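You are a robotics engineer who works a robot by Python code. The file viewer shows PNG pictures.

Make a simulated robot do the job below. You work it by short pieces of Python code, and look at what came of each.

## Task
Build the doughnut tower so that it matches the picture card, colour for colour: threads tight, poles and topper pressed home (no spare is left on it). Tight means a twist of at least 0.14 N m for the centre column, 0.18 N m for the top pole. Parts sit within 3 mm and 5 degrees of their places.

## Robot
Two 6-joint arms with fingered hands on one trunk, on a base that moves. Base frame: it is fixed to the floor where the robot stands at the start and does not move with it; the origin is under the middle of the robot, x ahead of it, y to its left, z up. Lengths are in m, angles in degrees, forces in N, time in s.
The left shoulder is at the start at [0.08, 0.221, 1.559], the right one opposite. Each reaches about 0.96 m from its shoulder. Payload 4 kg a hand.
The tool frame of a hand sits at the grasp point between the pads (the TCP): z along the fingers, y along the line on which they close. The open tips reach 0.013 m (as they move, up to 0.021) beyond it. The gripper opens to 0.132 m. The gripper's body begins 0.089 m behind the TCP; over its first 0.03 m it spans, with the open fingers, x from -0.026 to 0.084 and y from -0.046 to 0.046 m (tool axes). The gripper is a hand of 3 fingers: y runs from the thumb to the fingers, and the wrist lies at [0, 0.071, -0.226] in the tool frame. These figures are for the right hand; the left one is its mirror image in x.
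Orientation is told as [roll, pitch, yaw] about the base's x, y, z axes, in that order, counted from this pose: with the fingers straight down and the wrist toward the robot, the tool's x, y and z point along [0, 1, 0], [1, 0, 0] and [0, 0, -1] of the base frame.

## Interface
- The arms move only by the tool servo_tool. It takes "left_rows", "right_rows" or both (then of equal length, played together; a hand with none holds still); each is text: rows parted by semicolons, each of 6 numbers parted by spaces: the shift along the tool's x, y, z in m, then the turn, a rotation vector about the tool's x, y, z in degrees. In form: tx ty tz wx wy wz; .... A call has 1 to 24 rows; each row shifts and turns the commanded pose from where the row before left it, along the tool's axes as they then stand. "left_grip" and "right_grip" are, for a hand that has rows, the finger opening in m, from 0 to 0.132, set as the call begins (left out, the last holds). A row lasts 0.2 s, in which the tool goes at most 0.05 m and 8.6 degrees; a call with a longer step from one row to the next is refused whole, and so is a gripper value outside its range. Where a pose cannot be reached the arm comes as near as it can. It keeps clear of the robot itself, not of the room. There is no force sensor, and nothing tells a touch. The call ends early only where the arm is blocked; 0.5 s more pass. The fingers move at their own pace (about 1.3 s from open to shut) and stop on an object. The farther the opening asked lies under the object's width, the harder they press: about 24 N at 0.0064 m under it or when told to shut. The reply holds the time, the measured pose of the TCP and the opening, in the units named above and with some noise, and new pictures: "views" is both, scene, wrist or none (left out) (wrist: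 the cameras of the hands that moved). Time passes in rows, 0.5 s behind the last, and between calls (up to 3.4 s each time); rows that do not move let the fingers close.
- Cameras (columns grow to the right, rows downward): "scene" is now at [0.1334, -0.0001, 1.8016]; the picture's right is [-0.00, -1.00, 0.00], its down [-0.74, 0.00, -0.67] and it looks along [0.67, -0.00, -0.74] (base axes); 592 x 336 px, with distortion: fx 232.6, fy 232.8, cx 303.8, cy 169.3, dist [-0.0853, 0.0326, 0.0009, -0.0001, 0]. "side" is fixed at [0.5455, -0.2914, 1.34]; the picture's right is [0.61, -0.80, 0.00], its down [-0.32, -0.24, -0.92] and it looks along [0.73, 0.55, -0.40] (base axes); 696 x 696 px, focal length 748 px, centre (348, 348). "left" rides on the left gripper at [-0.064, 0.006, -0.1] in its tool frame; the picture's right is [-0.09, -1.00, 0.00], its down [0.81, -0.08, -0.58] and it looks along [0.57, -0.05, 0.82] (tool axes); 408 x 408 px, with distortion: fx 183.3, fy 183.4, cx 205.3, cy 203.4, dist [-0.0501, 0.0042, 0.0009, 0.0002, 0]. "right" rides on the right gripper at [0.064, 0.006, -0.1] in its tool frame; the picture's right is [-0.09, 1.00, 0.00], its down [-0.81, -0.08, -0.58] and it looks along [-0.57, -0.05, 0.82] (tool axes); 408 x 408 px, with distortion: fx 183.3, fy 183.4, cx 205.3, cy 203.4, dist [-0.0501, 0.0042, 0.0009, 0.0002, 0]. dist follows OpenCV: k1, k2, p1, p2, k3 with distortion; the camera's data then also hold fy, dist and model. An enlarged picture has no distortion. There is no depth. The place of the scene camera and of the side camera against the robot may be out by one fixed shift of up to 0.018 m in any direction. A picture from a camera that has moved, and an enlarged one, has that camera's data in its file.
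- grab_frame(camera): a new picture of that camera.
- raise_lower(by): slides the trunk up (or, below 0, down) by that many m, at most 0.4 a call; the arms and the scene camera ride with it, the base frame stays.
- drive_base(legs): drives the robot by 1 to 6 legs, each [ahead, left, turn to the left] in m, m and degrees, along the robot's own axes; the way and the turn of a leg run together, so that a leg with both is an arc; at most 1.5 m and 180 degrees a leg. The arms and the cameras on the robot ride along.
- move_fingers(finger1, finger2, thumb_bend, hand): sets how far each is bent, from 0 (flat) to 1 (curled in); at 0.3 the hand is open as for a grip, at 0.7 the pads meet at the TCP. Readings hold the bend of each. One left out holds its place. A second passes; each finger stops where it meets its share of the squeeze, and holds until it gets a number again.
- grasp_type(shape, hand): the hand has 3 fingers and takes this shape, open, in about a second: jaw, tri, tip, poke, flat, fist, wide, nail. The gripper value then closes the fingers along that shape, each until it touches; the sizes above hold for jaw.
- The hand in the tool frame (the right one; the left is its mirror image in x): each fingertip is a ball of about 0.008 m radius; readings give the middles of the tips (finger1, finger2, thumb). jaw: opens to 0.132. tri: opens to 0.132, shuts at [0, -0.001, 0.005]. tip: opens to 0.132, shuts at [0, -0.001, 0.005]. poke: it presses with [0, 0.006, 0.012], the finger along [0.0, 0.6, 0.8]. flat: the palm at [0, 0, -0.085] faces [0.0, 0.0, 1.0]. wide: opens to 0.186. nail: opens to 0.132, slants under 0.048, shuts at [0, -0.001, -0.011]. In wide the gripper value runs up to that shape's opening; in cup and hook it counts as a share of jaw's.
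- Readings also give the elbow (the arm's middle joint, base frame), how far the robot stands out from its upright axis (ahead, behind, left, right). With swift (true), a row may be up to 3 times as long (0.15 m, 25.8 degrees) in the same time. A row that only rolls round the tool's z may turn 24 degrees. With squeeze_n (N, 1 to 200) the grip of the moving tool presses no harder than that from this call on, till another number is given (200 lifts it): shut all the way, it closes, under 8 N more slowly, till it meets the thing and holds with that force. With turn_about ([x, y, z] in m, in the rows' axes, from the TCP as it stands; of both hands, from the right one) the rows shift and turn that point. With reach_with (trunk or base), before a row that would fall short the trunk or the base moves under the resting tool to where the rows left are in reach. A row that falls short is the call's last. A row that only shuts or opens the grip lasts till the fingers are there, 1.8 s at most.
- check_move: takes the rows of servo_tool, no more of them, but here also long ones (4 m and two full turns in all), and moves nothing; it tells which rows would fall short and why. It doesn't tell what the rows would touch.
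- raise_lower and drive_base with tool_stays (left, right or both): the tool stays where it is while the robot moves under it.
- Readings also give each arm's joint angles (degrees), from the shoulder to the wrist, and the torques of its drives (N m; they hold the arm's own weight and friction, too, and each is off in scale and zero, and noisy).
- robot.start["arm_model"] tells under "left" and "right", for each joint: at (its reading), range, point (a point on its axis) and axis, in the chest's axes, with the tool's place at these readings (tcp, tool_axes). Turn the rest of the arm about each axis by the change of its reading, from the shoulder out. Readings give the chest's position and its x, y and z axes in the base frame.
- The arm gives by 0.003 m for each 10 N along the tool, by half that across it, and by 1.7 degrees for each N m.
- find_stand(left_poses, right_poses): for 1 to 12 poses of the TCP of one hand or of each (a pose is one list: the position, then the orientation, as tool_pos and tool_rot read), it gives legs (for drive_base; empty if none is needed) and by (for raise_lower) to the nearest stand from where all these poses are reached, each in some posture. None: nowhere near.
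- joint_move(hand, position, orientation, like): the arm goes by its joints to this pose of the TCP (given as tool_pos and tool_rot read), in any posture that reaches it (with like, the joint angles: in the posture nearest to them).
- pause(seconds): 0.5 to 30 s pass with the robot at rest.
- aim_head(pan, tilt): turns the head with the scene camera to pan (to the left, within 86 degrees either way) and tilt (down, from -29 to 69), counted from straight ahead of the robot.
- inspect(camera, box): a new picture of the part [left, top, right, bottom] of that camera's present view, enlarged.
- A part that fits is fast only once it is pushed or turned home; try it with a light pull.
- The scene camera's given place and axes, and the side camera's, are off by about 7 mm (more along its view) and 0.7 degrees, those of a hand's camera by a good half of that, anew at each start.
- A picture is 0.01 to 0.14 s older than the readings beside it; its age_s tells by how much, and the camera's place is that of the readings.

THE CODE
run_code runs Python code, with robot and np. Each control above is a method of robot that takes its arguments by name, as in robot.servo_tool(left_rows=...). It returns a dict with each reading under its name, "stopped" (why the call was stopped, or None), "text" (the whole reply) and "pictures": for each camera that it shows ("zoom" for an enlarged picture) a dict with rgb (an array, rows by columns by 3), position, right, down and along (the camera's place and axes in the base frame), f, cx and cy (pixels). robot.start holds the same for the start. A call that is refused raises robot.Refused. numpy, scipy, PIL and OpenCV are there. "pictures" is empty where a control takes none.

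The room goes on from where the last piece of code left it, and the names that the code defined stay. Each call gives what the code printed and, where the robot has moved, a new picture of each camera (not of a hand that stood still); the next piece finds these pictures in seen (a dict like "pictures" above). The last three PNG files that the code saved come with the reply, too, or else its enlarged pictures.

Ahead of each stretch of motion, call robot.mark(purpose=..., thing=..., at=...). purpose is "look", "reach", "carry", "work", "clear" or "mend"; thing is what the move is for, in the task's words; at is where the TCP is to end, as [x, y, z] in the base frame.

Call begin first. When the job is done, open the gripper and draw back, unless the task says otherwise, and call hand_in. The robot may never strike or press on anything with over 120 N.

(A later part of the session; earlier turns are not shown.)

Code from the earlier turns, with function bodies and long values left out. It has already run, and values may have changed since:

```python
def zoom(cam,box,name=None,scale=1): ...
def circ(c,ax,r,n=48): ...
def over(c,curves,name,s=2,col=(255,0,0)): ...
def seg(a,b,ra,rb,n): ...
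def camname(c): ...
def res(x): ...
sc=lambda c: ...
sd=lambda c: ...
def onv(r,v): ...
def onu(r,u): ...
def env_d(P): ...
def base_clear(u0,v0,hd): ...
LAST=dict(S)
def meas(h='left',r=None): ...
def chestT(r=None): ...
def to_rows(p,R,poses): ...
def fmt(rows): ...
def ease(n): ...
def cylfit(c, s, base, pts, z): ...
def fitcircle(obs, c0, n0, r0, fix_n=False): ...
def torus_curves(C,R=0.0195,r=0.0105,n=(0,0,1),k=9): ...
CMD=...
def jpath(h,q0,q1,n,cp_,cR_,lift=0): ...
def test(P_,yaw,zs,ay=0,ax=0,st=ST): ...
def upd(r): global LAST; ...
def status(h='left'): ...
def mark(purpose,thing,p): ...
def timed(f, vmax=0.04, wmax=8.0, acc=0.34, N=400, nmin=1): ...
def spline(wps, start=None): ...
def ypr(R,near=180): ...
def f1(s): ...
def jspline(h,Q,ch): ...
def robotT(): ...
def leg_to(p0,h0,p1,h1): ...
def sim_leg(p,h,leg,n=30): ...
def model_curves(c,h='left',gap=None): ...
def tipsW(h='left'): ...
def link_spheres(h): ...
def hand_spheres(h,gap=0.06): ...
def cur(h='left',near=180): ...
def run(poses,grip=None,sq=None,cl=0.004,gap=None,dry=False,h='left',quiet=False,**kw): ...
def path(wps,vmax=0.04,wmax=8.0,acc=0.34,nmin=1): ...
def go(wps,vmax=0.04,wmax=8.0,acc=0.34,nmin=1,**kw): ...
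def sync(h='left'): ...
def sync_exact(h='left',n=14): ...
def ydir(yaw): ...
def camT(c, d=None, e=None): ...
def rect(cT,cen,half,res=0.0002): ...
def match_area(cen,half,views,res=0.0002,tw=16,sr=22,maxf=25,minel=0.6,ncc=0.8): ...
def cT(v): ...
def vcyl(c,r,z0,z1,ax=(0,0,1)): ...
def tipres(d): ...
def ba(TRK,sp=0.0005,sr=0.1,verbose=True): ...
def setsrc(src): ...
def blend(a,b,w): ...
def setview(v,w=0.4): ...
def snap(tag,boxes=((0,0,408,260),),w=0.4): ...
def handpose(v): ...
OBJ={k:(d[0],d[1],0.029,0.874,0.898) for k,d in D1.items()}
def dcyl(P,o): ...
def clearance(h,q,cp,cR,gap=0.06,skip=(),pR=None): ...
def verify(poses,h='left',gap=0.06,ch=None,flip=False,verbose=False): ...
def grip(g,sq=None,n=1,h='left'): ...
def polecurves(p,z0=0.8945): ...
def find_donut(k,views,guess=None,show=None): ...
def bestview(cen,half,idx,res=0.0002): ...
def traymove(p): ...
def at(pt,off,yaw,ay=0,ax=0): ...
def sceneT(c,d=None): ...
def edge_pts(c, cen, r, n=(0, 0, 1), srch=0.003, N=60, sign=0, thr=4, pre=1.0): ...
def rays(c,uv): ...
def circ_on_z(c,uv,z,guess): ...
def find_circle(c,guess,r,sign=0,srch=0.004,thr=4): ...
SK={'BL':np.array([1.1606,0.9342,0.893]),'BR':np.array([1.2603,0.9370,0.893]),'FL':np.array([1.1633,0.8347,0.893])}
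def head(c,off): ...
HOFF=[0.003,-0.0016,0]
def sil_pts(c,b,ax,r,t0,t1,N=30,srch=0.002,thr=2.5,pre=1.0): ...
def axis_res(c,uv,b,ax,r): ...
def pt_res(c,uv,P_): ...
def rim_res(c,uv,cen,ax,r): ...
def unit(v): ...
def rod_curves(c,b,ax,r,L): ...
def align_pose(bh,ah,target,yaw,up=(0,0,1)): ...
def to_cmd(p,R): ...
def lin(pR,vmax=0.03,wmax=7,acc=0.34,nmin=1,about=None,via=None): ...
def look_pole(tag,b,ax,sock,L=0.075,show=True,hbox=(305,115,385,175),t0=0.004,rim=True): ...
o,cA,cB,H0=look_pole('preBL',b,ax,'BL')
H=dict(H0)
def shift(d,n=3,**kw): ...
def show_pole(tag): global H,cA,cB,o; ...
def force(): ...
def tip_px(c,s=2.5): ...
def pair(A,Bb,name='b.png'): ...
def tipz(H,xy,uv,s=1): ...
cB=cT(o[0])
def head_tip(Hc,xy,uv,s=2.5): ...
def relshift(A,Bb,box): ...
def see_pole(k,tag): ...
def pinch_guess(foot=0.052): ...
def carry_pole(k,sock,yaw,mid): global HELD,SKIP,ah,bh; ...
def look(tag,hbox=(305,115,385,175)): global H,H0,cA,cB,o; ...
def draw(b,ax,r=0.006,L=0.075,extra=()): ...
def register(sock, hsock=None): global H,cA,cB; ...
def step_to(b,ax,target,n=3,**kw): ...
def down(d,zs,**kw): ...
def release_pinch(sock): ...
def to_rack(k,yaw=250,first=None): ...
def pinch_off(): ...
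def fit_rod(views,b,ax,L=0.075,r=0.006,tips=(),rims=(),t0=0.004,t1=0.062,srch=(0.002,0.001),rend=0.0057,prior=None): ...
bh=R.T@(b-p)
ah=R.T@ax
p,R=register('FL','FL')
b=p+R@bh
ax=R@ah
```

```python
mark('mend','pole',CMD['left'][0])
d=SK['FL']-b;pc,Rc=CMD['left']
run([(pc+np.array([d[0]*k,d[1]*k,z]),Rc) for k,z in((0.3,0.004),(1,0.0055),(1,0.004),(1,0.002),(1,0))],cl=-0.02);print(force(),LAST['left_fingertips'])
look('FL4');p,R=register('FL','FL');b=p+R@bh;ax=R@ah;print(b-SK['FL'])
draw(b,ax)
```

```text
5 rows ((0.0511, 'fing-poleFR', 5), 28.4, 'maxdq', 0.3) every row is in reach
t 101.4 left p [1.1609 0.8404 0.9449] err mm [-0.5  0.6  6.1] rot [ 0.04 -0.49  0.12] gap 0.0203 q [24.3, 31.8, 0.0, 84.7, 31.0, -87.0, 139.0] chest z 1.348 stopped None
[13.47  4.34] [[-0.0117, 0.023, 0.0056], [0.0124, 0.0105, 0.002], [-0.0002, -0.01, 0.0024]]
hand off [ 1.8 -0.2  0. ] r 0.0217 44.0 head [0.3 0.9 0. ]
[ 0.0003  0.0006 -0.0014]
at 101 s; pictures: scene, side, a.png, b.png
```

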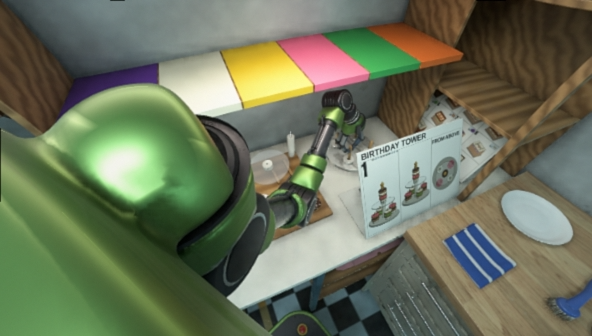

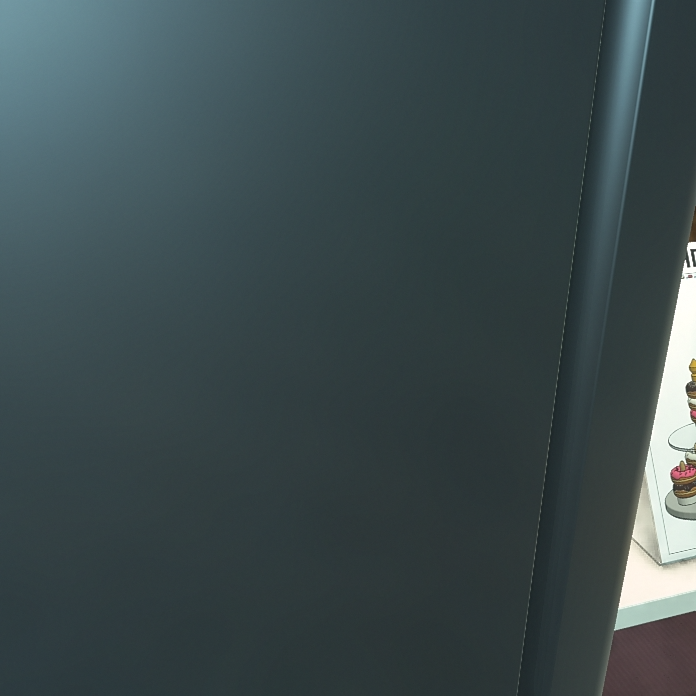

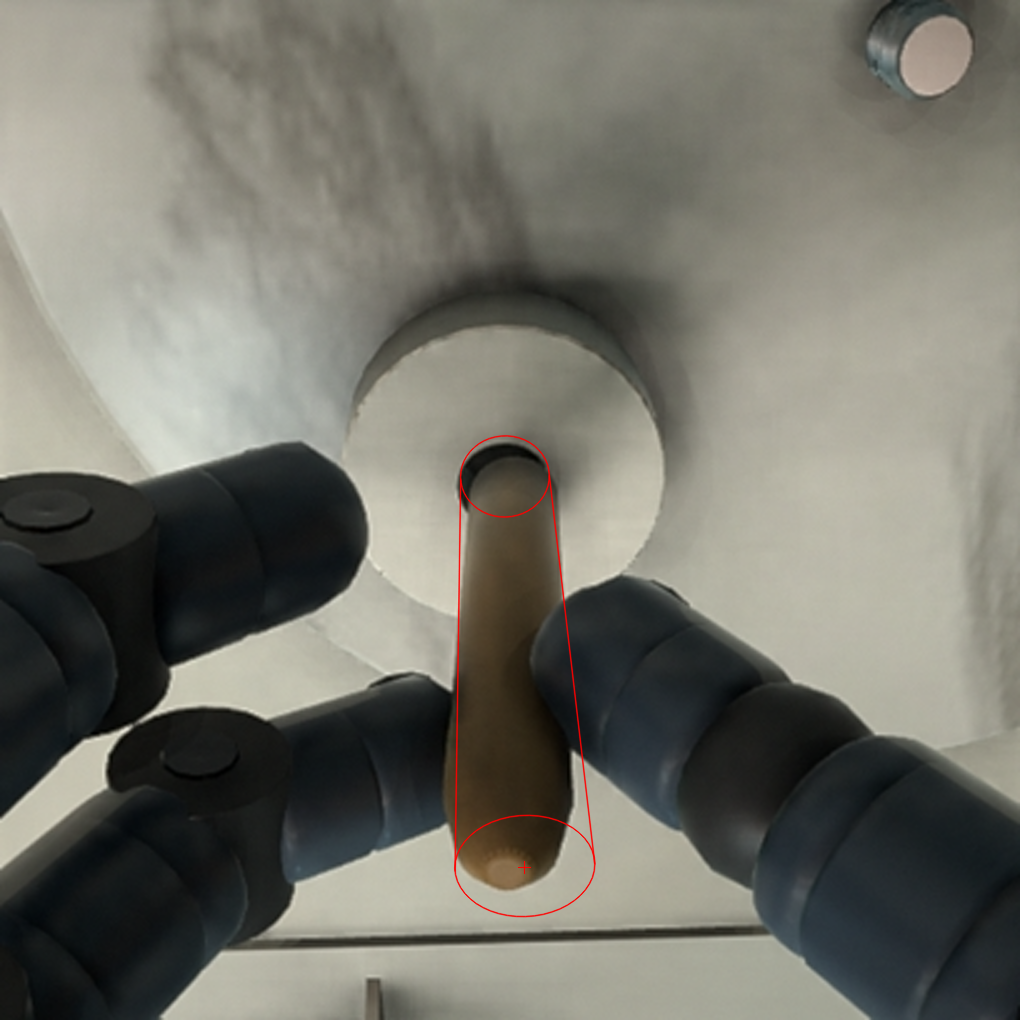

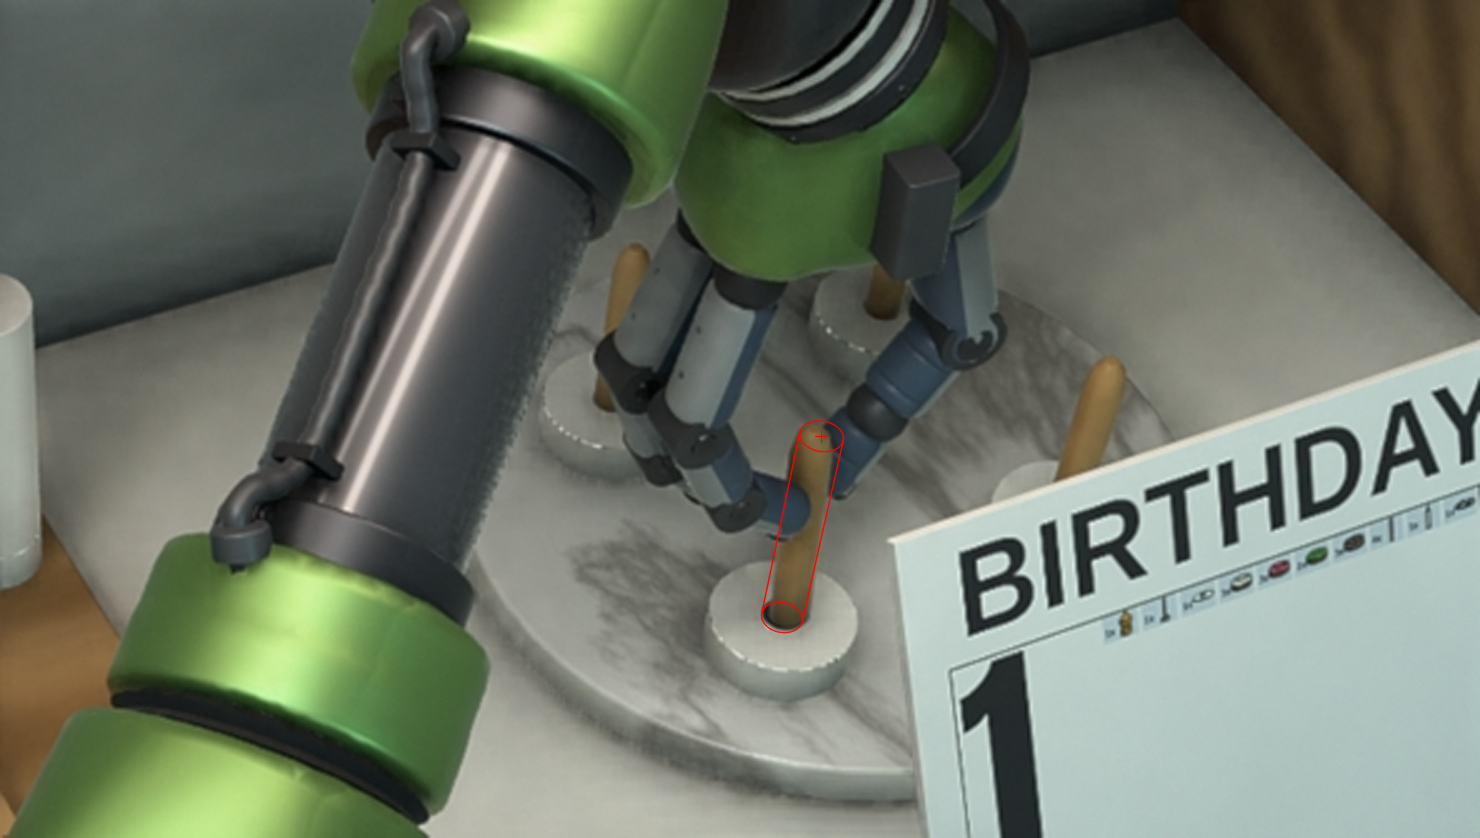

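```python
mark('mend','pole',CMD['left'][0]+[0,0,0.009])
shift([-0.0004,0.0004,0.009],2,cl=-0.02);print(force(),LAST['left_fingertips'])
look('FL5');p,R=register('FL','FL');b=p+R@bh;ax=R@ah;print(b-SK['FL'])
draw(b,ax)
```

```text
2 rows ((0.0534, 'fing-poleFR', 1), 27.9, 'maxdq', 0.5) every row is in reach
t 102.3 left p [1.1622 0.8395 0.9473] err mm [ 1.1 -0.7 -0.5] rot [-0.13 -0.17 -0.08] gap 0.0204 q [24.2, 31.8, 0.0, 85.5, 30.8, -87.9, 139.5] chest z 1.348 stopped None
[20.65  7.83] [[-0.0117, 0.023, 0.0056], [0.0118, 0.0098, 0.003], [-0.0002, -0.01, 0.0024]]
hand off [-0.1 -0.5  0. ] r 0.02168 42.0 head [0.3 0.9 0. ]
[-0.0006 -0.0008  0.001 ]
at 102 s; pictures: scene, left, side, a.png, b.png
```

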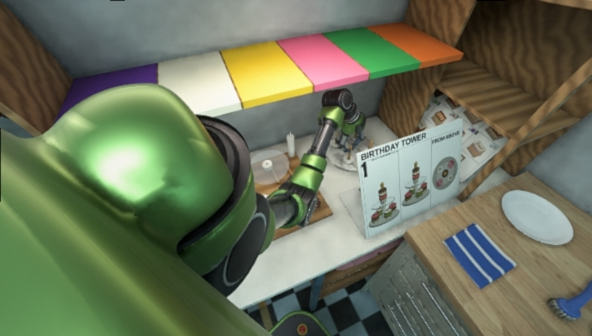

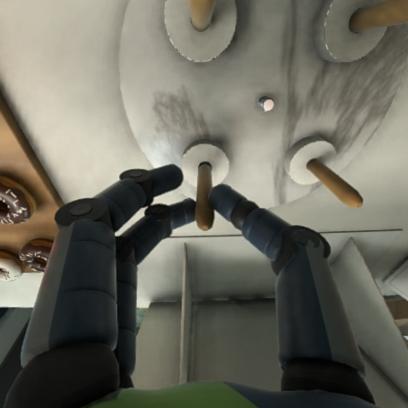

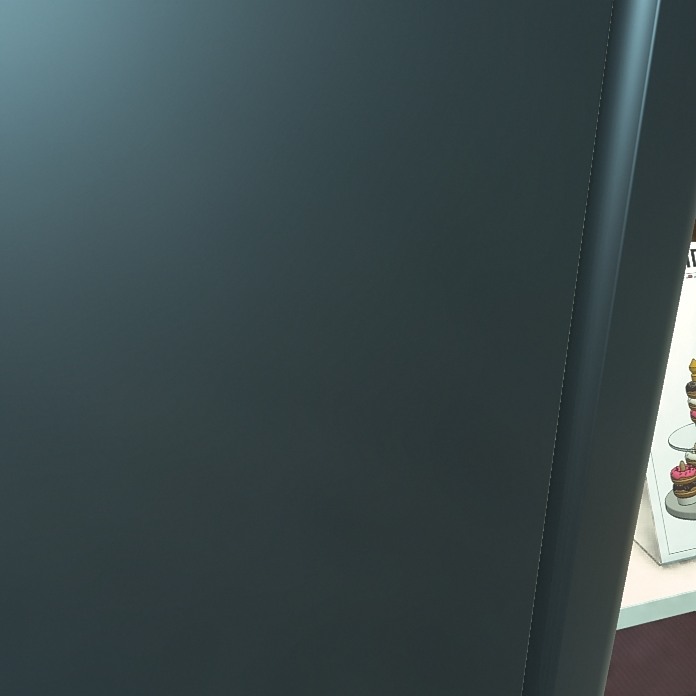

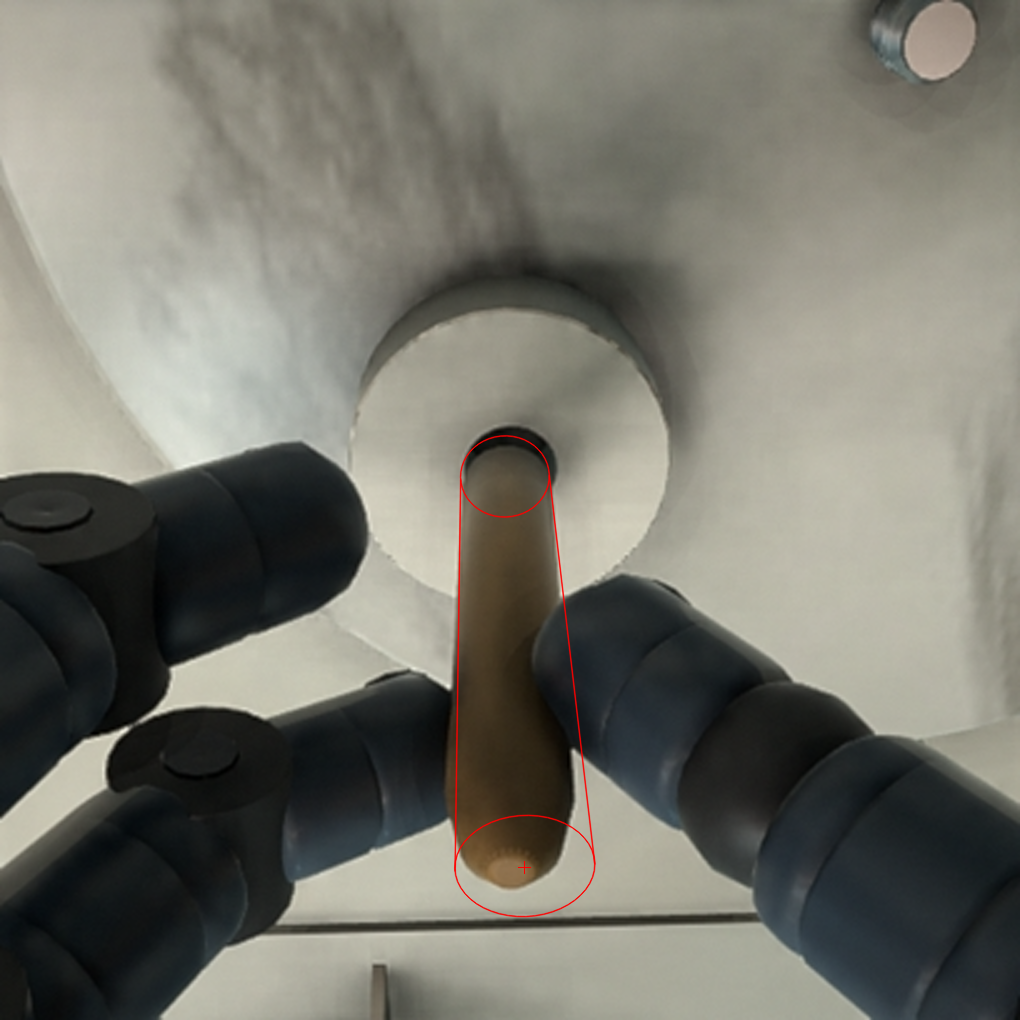

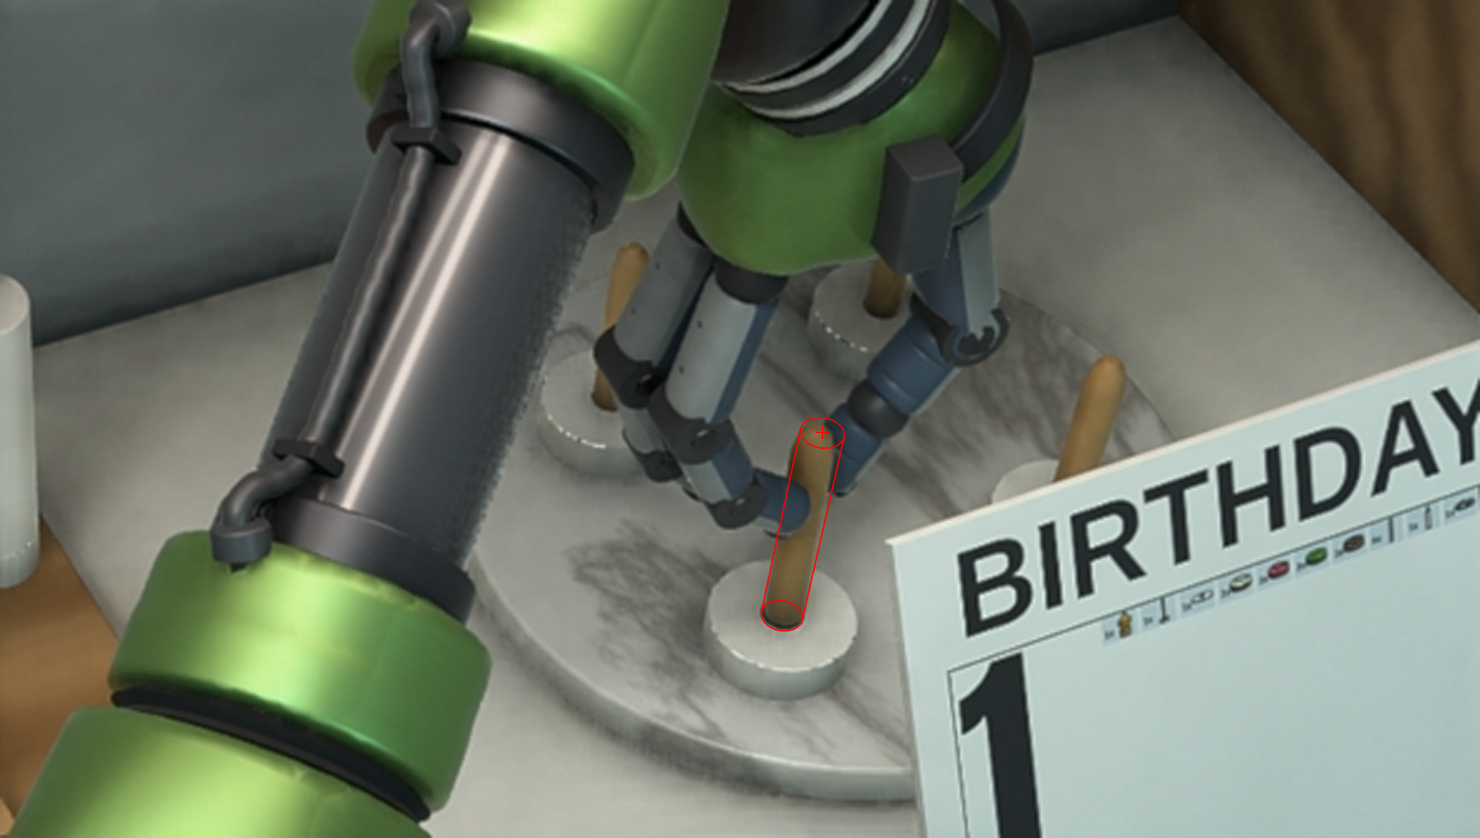

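```python
b,ax=fit_rod([cB,H],b,ax,tips=[(cB,np.array([511,872])/2.5),(H,np.array([818,431])/2.5)],rims=[(cB,np.array([[508,444],[478,457],[538,455]])/2.5),(H,np.array([[783,626],[768,620],[798,621]])/2.5)],srch=(0.002,0.001))
bh=R.T@(b-p);ah=R.T@ax;print(bh,ah,b-SK['FL']);pinch_off()
over(cA,rod_curves(cA,b,ax,0.006,0.075)+[circ(SK['FL'],(0,0,1),0.0063)],'a.png',2.5)
Hz=zoom('scene',(335,145,362,172));Hz=sceneT(Hz);Hz=dict(Hz);Hz['position']=Hz['position']-np.array(HOFF);s2=find_circle(Hz,SK['FL'],0.0217);Hz['position']=Hz['position']+np.r_[(SK['FL']-s2[:3])[:2],0]
over(Hz,rod_curves(Hz,b,ax,0.006,0.075)+[circ(SK['FL'],(0,0,1),0.0063)],'b.png',2.5)
```

```text
foot [1.1631 0.8339 0.8955] tilt [-1.5  0.5] inliers 69 / 119
[0.0033 0.0002 0.052 ] [ 0.0262 -0.0026 -0.9997] [-0.0002 -0.0008  0.0025]
pole off the pinch line mm 1.1 along -0.5
at 102 s; pictures: a.png, b.png
```

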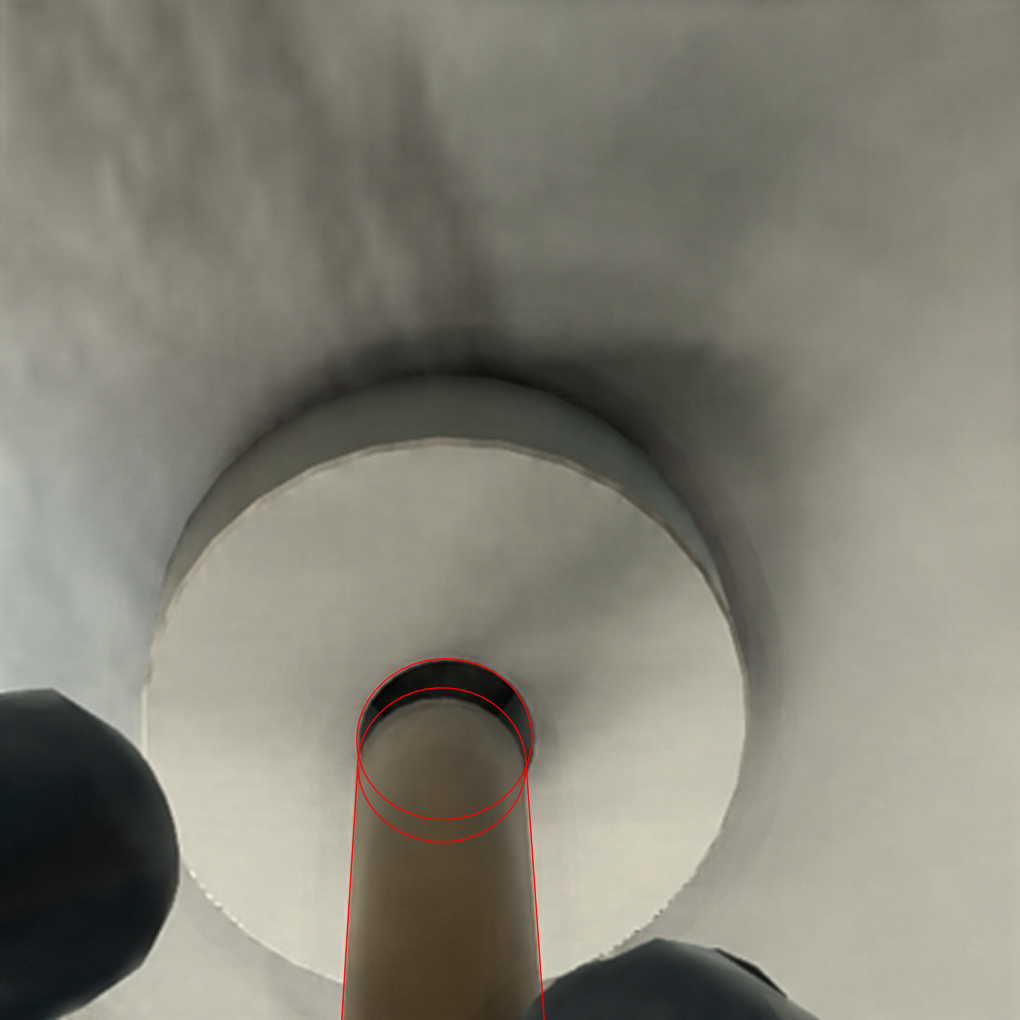

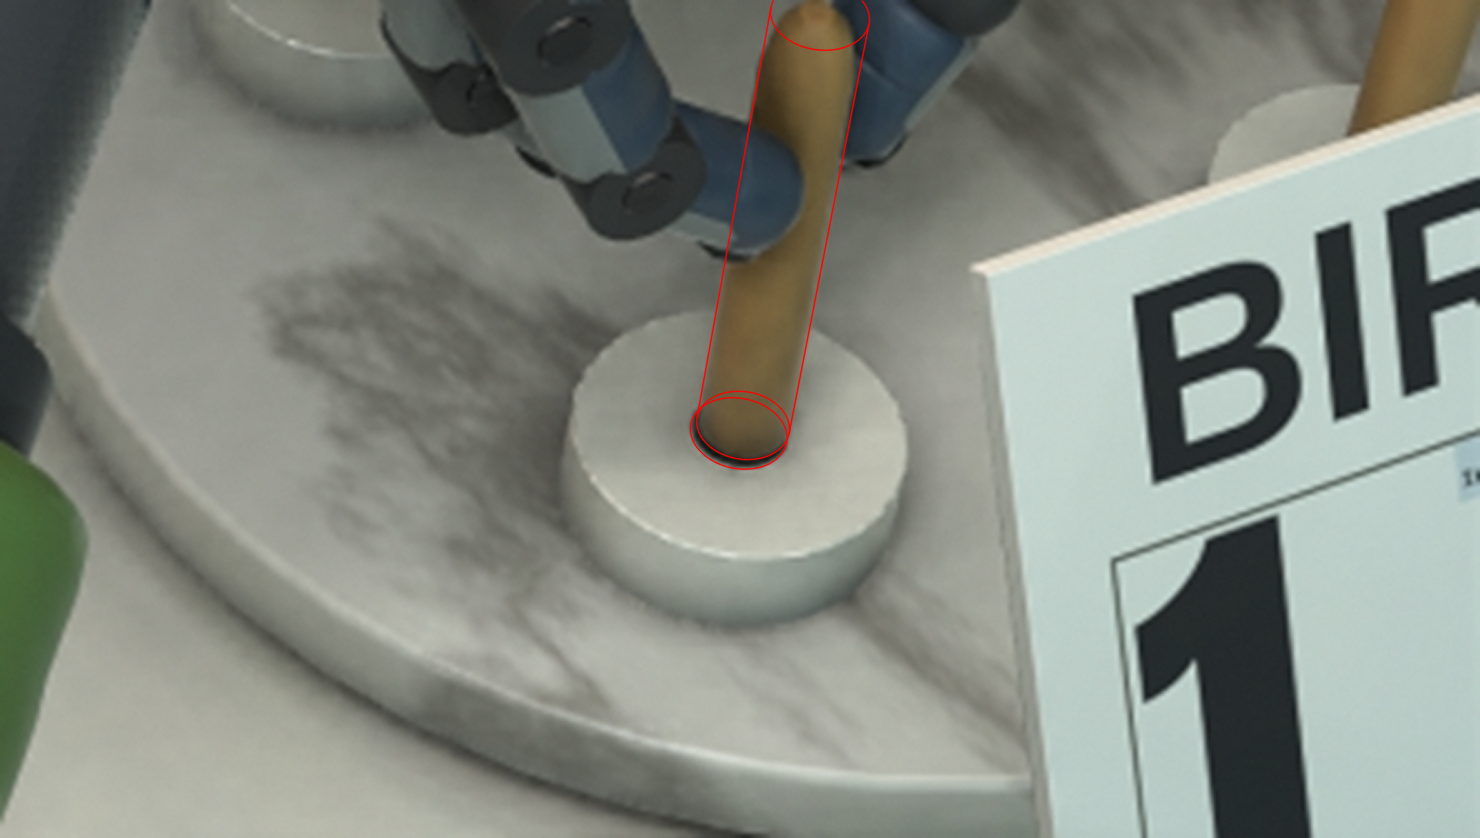

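```python
mark('carry','pole',CMD['left'][0]-[0,0,0.005])
down(np.array([0.0002,0.0003,0]),(0.0015,0.003,0.005),cl=-0.02);print(force())
look('FL6');p,R=register('FL','FL');b=p+R@bh;ax=R@ah;print(b-SK['FL'])
over(cA,rod_curves(cA,b,ax,0.006,0.075)+[circ(SK['FL'],(0,0,1),0.0063)],'a.png',2.5)
```

```text
3 rows ((0.0532, 'fing-poleFR', 3), 27.9, 'maxdq', 0.2) every row is in reach
t 103.3 left p [1.1617 0.8421 0.944 ] err mm [0.4 1.6 1.2] rot [-0.13 -0.17  0.02] gap 0.0204 q [24.3, 31.7, 0.0, 84.7, 30.9, -87.2, 139.0] chest z 1.349 stopped None
[20.74  7.72]
hand off [ 0.3 -1.6  0. ] r 0.02186 40.0 head [0.2 0.9 0. ]
[-0.0004  0.0007 -0.0008]
at 103 s; pictures: scene, left, side, a.png
```

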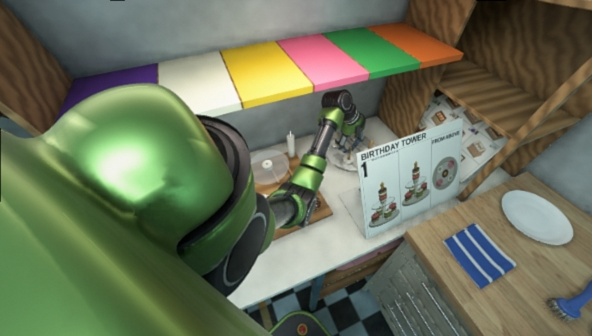

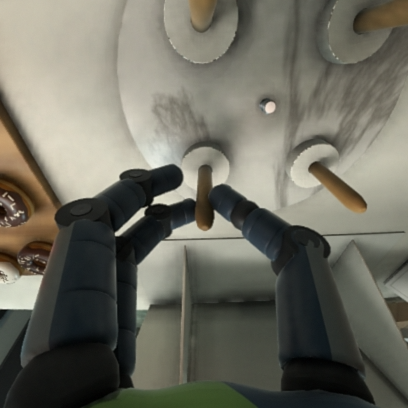

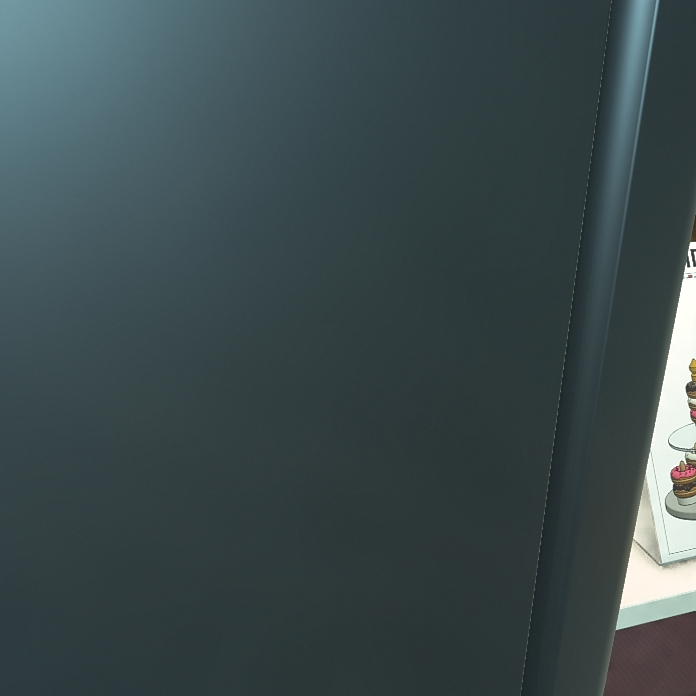

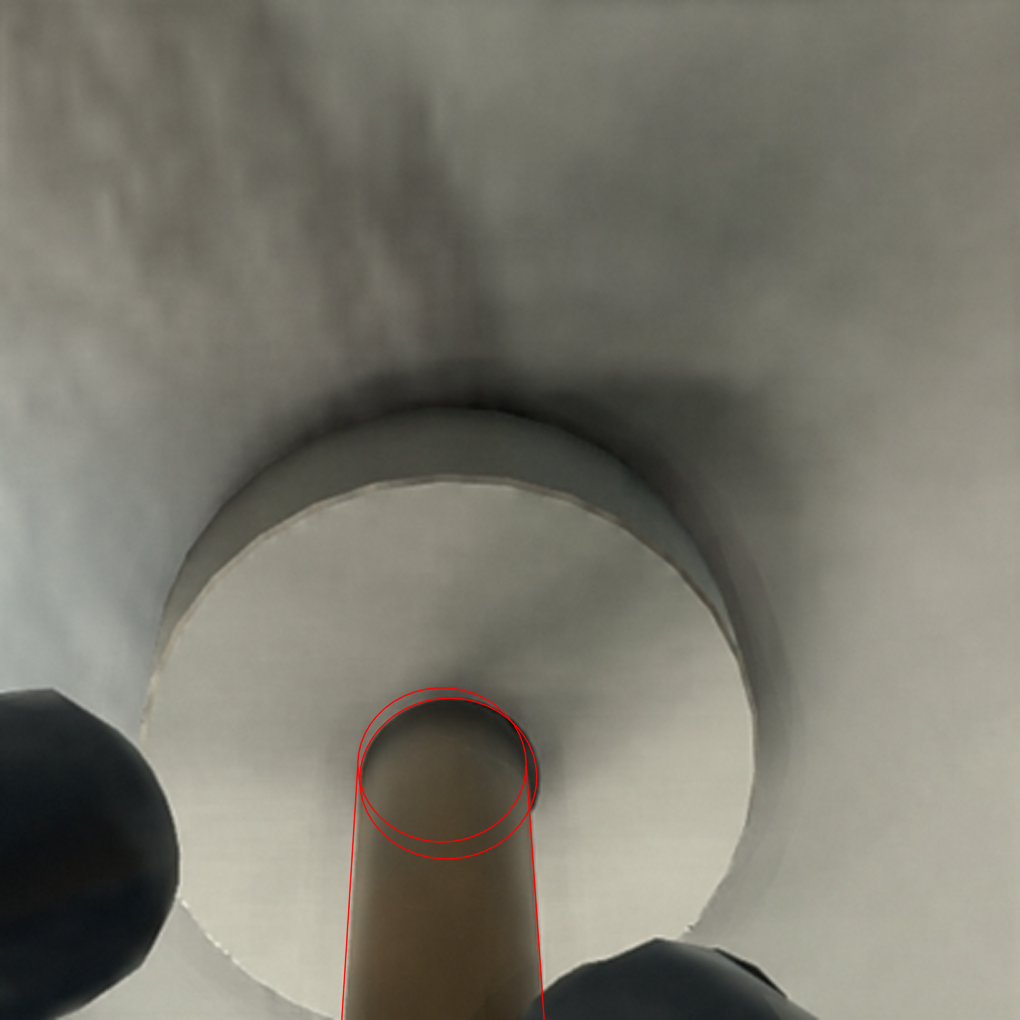

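```python
mark('work','pole',CMD['left'][0]-[0,0,0.02])
pc,Rc=CMD['left'];run([(pc+np.array([0.0008*k,-0.0003*k,-z]),Rc) for k,z in((0.3,0.003),(0.7,0.007),(1,0.011),(1,0.014),(1,0.017),(1,0.02))],cl=-0.02);print(force(),LAST['left_fingertips'])
look('FL7');p,R=register('FL','FL');b0=np.r_[SK['FL'][:2],0.8805]
draw(b0,np.array([0,0,1.]))
```

```text
6 rows ((0.0442, 'fing-poleFR', 6), 28.7, 'maxdq', 0.5) every row is in reach
t 105.0 left p [1.1597 0.8401 0.9231] err mm [-2.4 -0.1  0.3] rot [-0.23 -0.17 -0.09] gap 0.0248 q [24.3, 30.8, 0.0, 82.8, 31.0, -84.9, 137.7] chest z 1.349 stopped None
[20.46  7.93] [[-0.0117, 0.023, 0.0056], [0.0127, 0.0079, 0.0022], [0.0, -0.015, 0.005]]
hand off [ 3.5 -2.3  0. ] r 0.02108 28.0 head [1.  1.1 0. ]
at 105 s; pictures: scene, left, side, a.png, b.png
```

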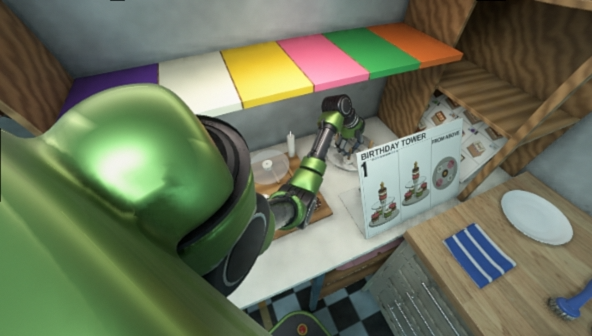

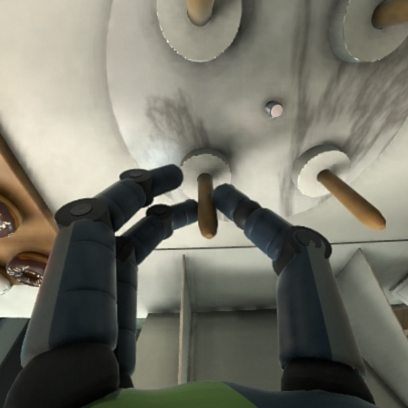

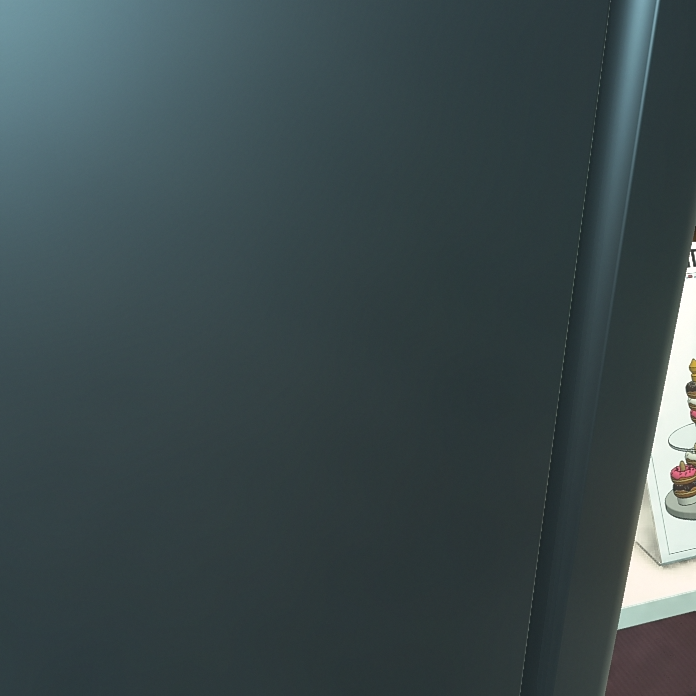

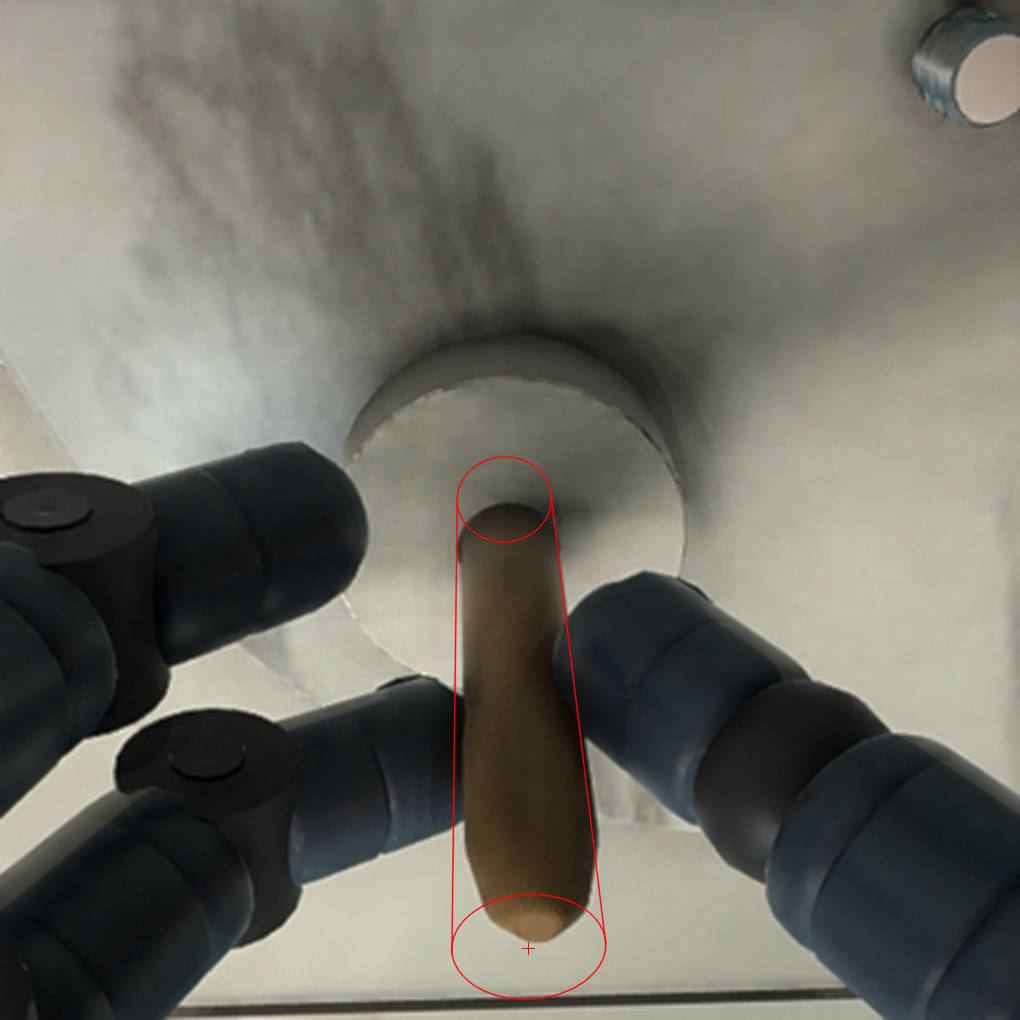

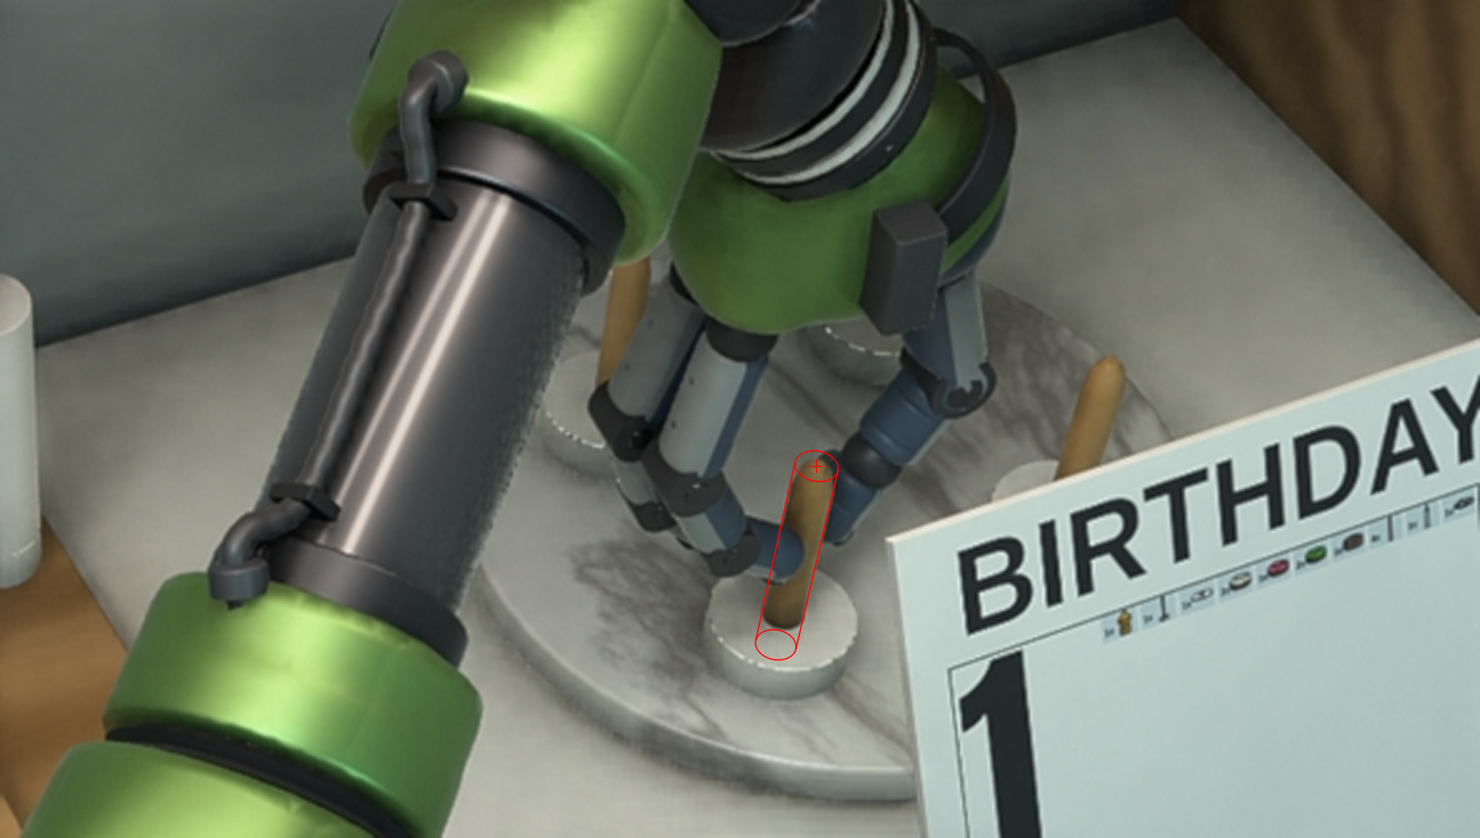

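```python
mark('work','pole',CMD['left'][0]+[0,0,0.012])
shift([0,0,0.012],4,cl=-0.02);print(force(),LAST['left_fingertips'])
look('FL8');p,R=register('FL','FL')
draw(b0,np.array([0,0,1.]))
```

```text
4 rows ((0.0434, 'fing-poleFR', 1), 29.6, 'maxdq', 0.5) every row is in reach
t 106.2 left p [1.1623 0.8409 0.9301] err mm [ 0.2  0.8 -4.7] rot [ 0.09  0.01 -0.08] gap 0.0203 q [24.2, 31.1, 0.0, 83.9, 30.8, -85.8, 138.3] chest z 1.348 stopped None
[24.85 10.9 ] [[-0.0117, 0.023, 0.0056], [0.0124, 0.011, 0.0038], [-0.0005, -0.0115, 0.0029]]
hand off [ 1.7 -1.4  0. ] r 0.02153 32.0 head [0.5 0.7 0. ]
at 106 s; pictures: scene, left, side, a.png, b.png
```

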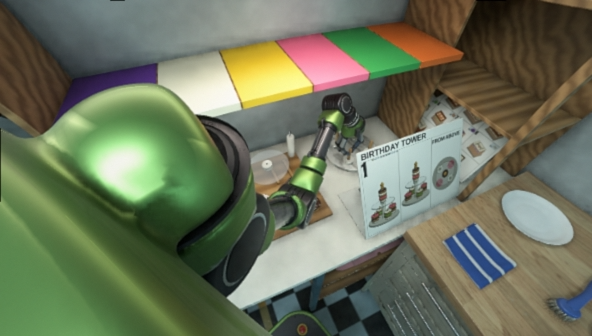

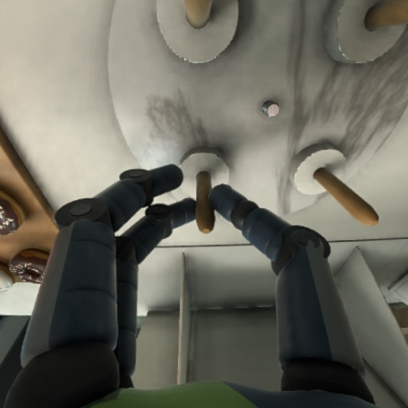

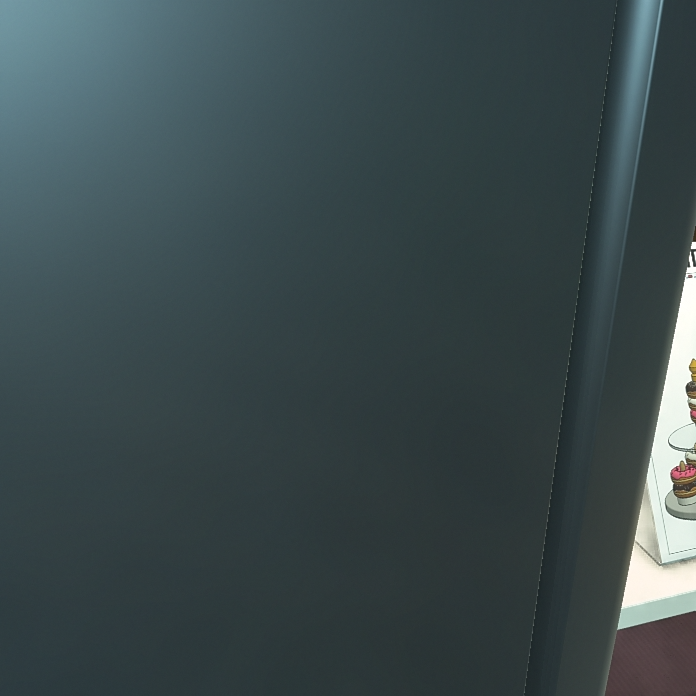

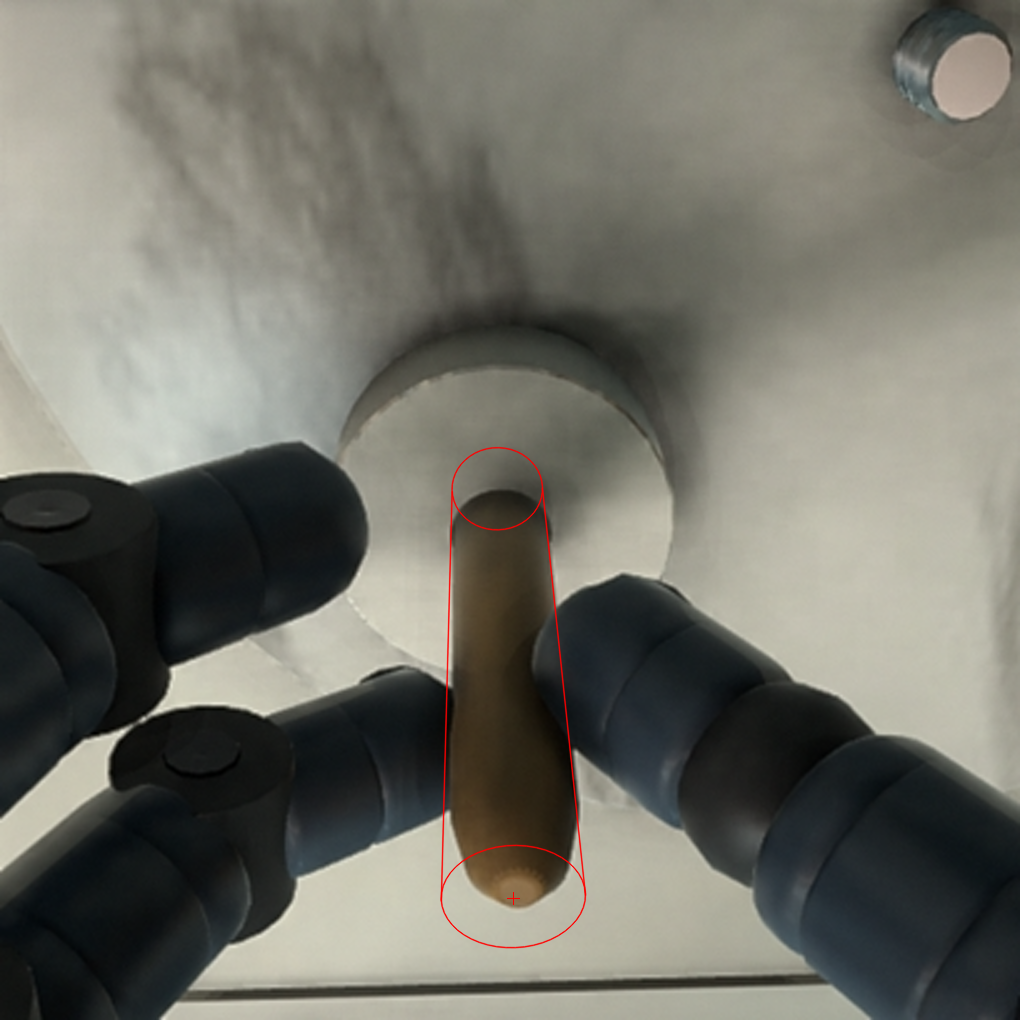

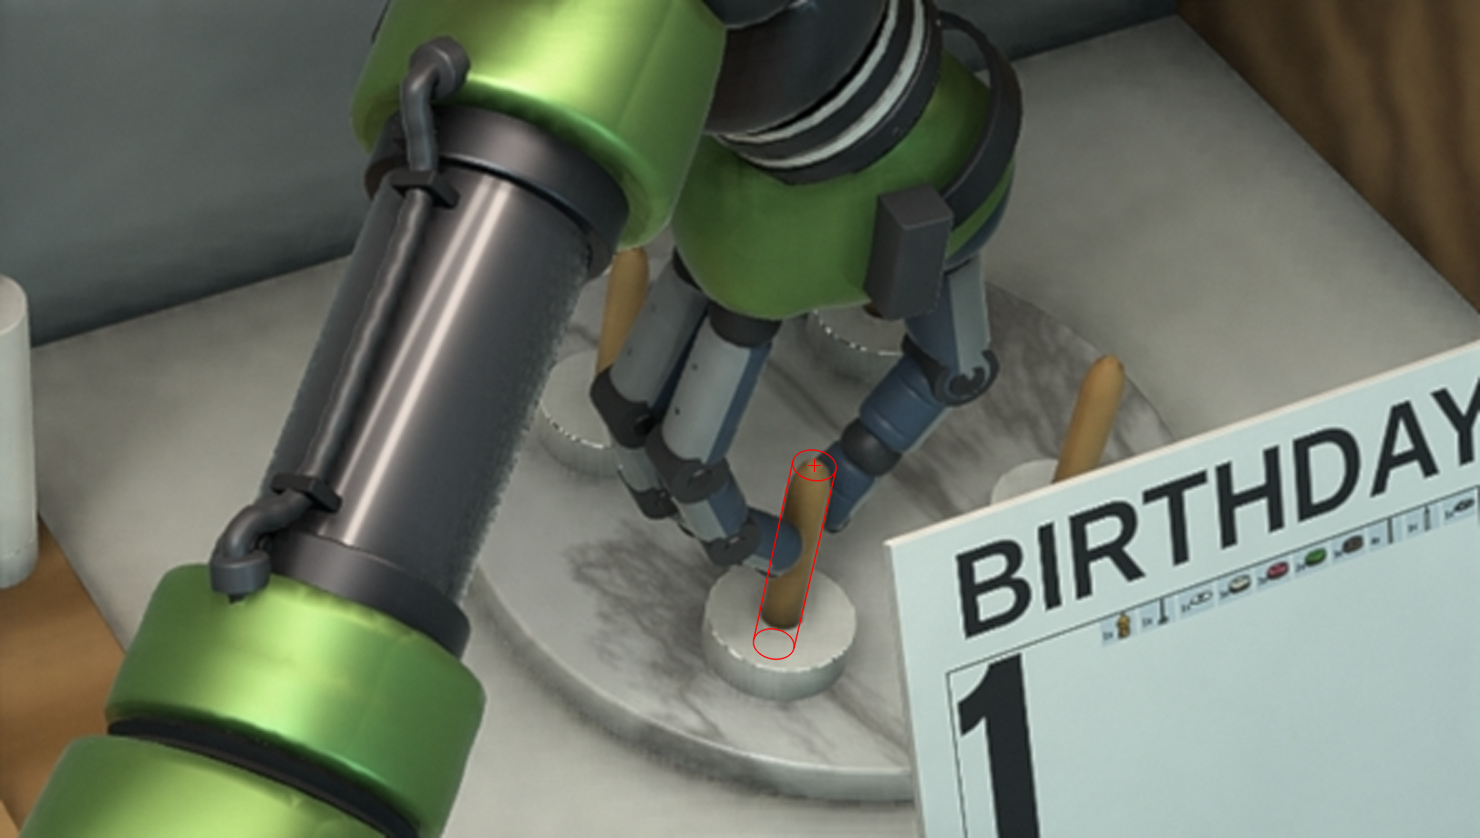

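```python
HELD=None;OBJ['poleFL']=(*SK['FL'][:2],0.006,0.88,0.9555)
zoom('scene',(355,120,470,240),'a.png',2.5);zoom('scene',(362,165,432,235),'b.png',2.5);zoom('scene',(425,135,470,205),'c.png',2.5)
```

```text
at 106 s; pictures: a.png, b.png, c.png
```

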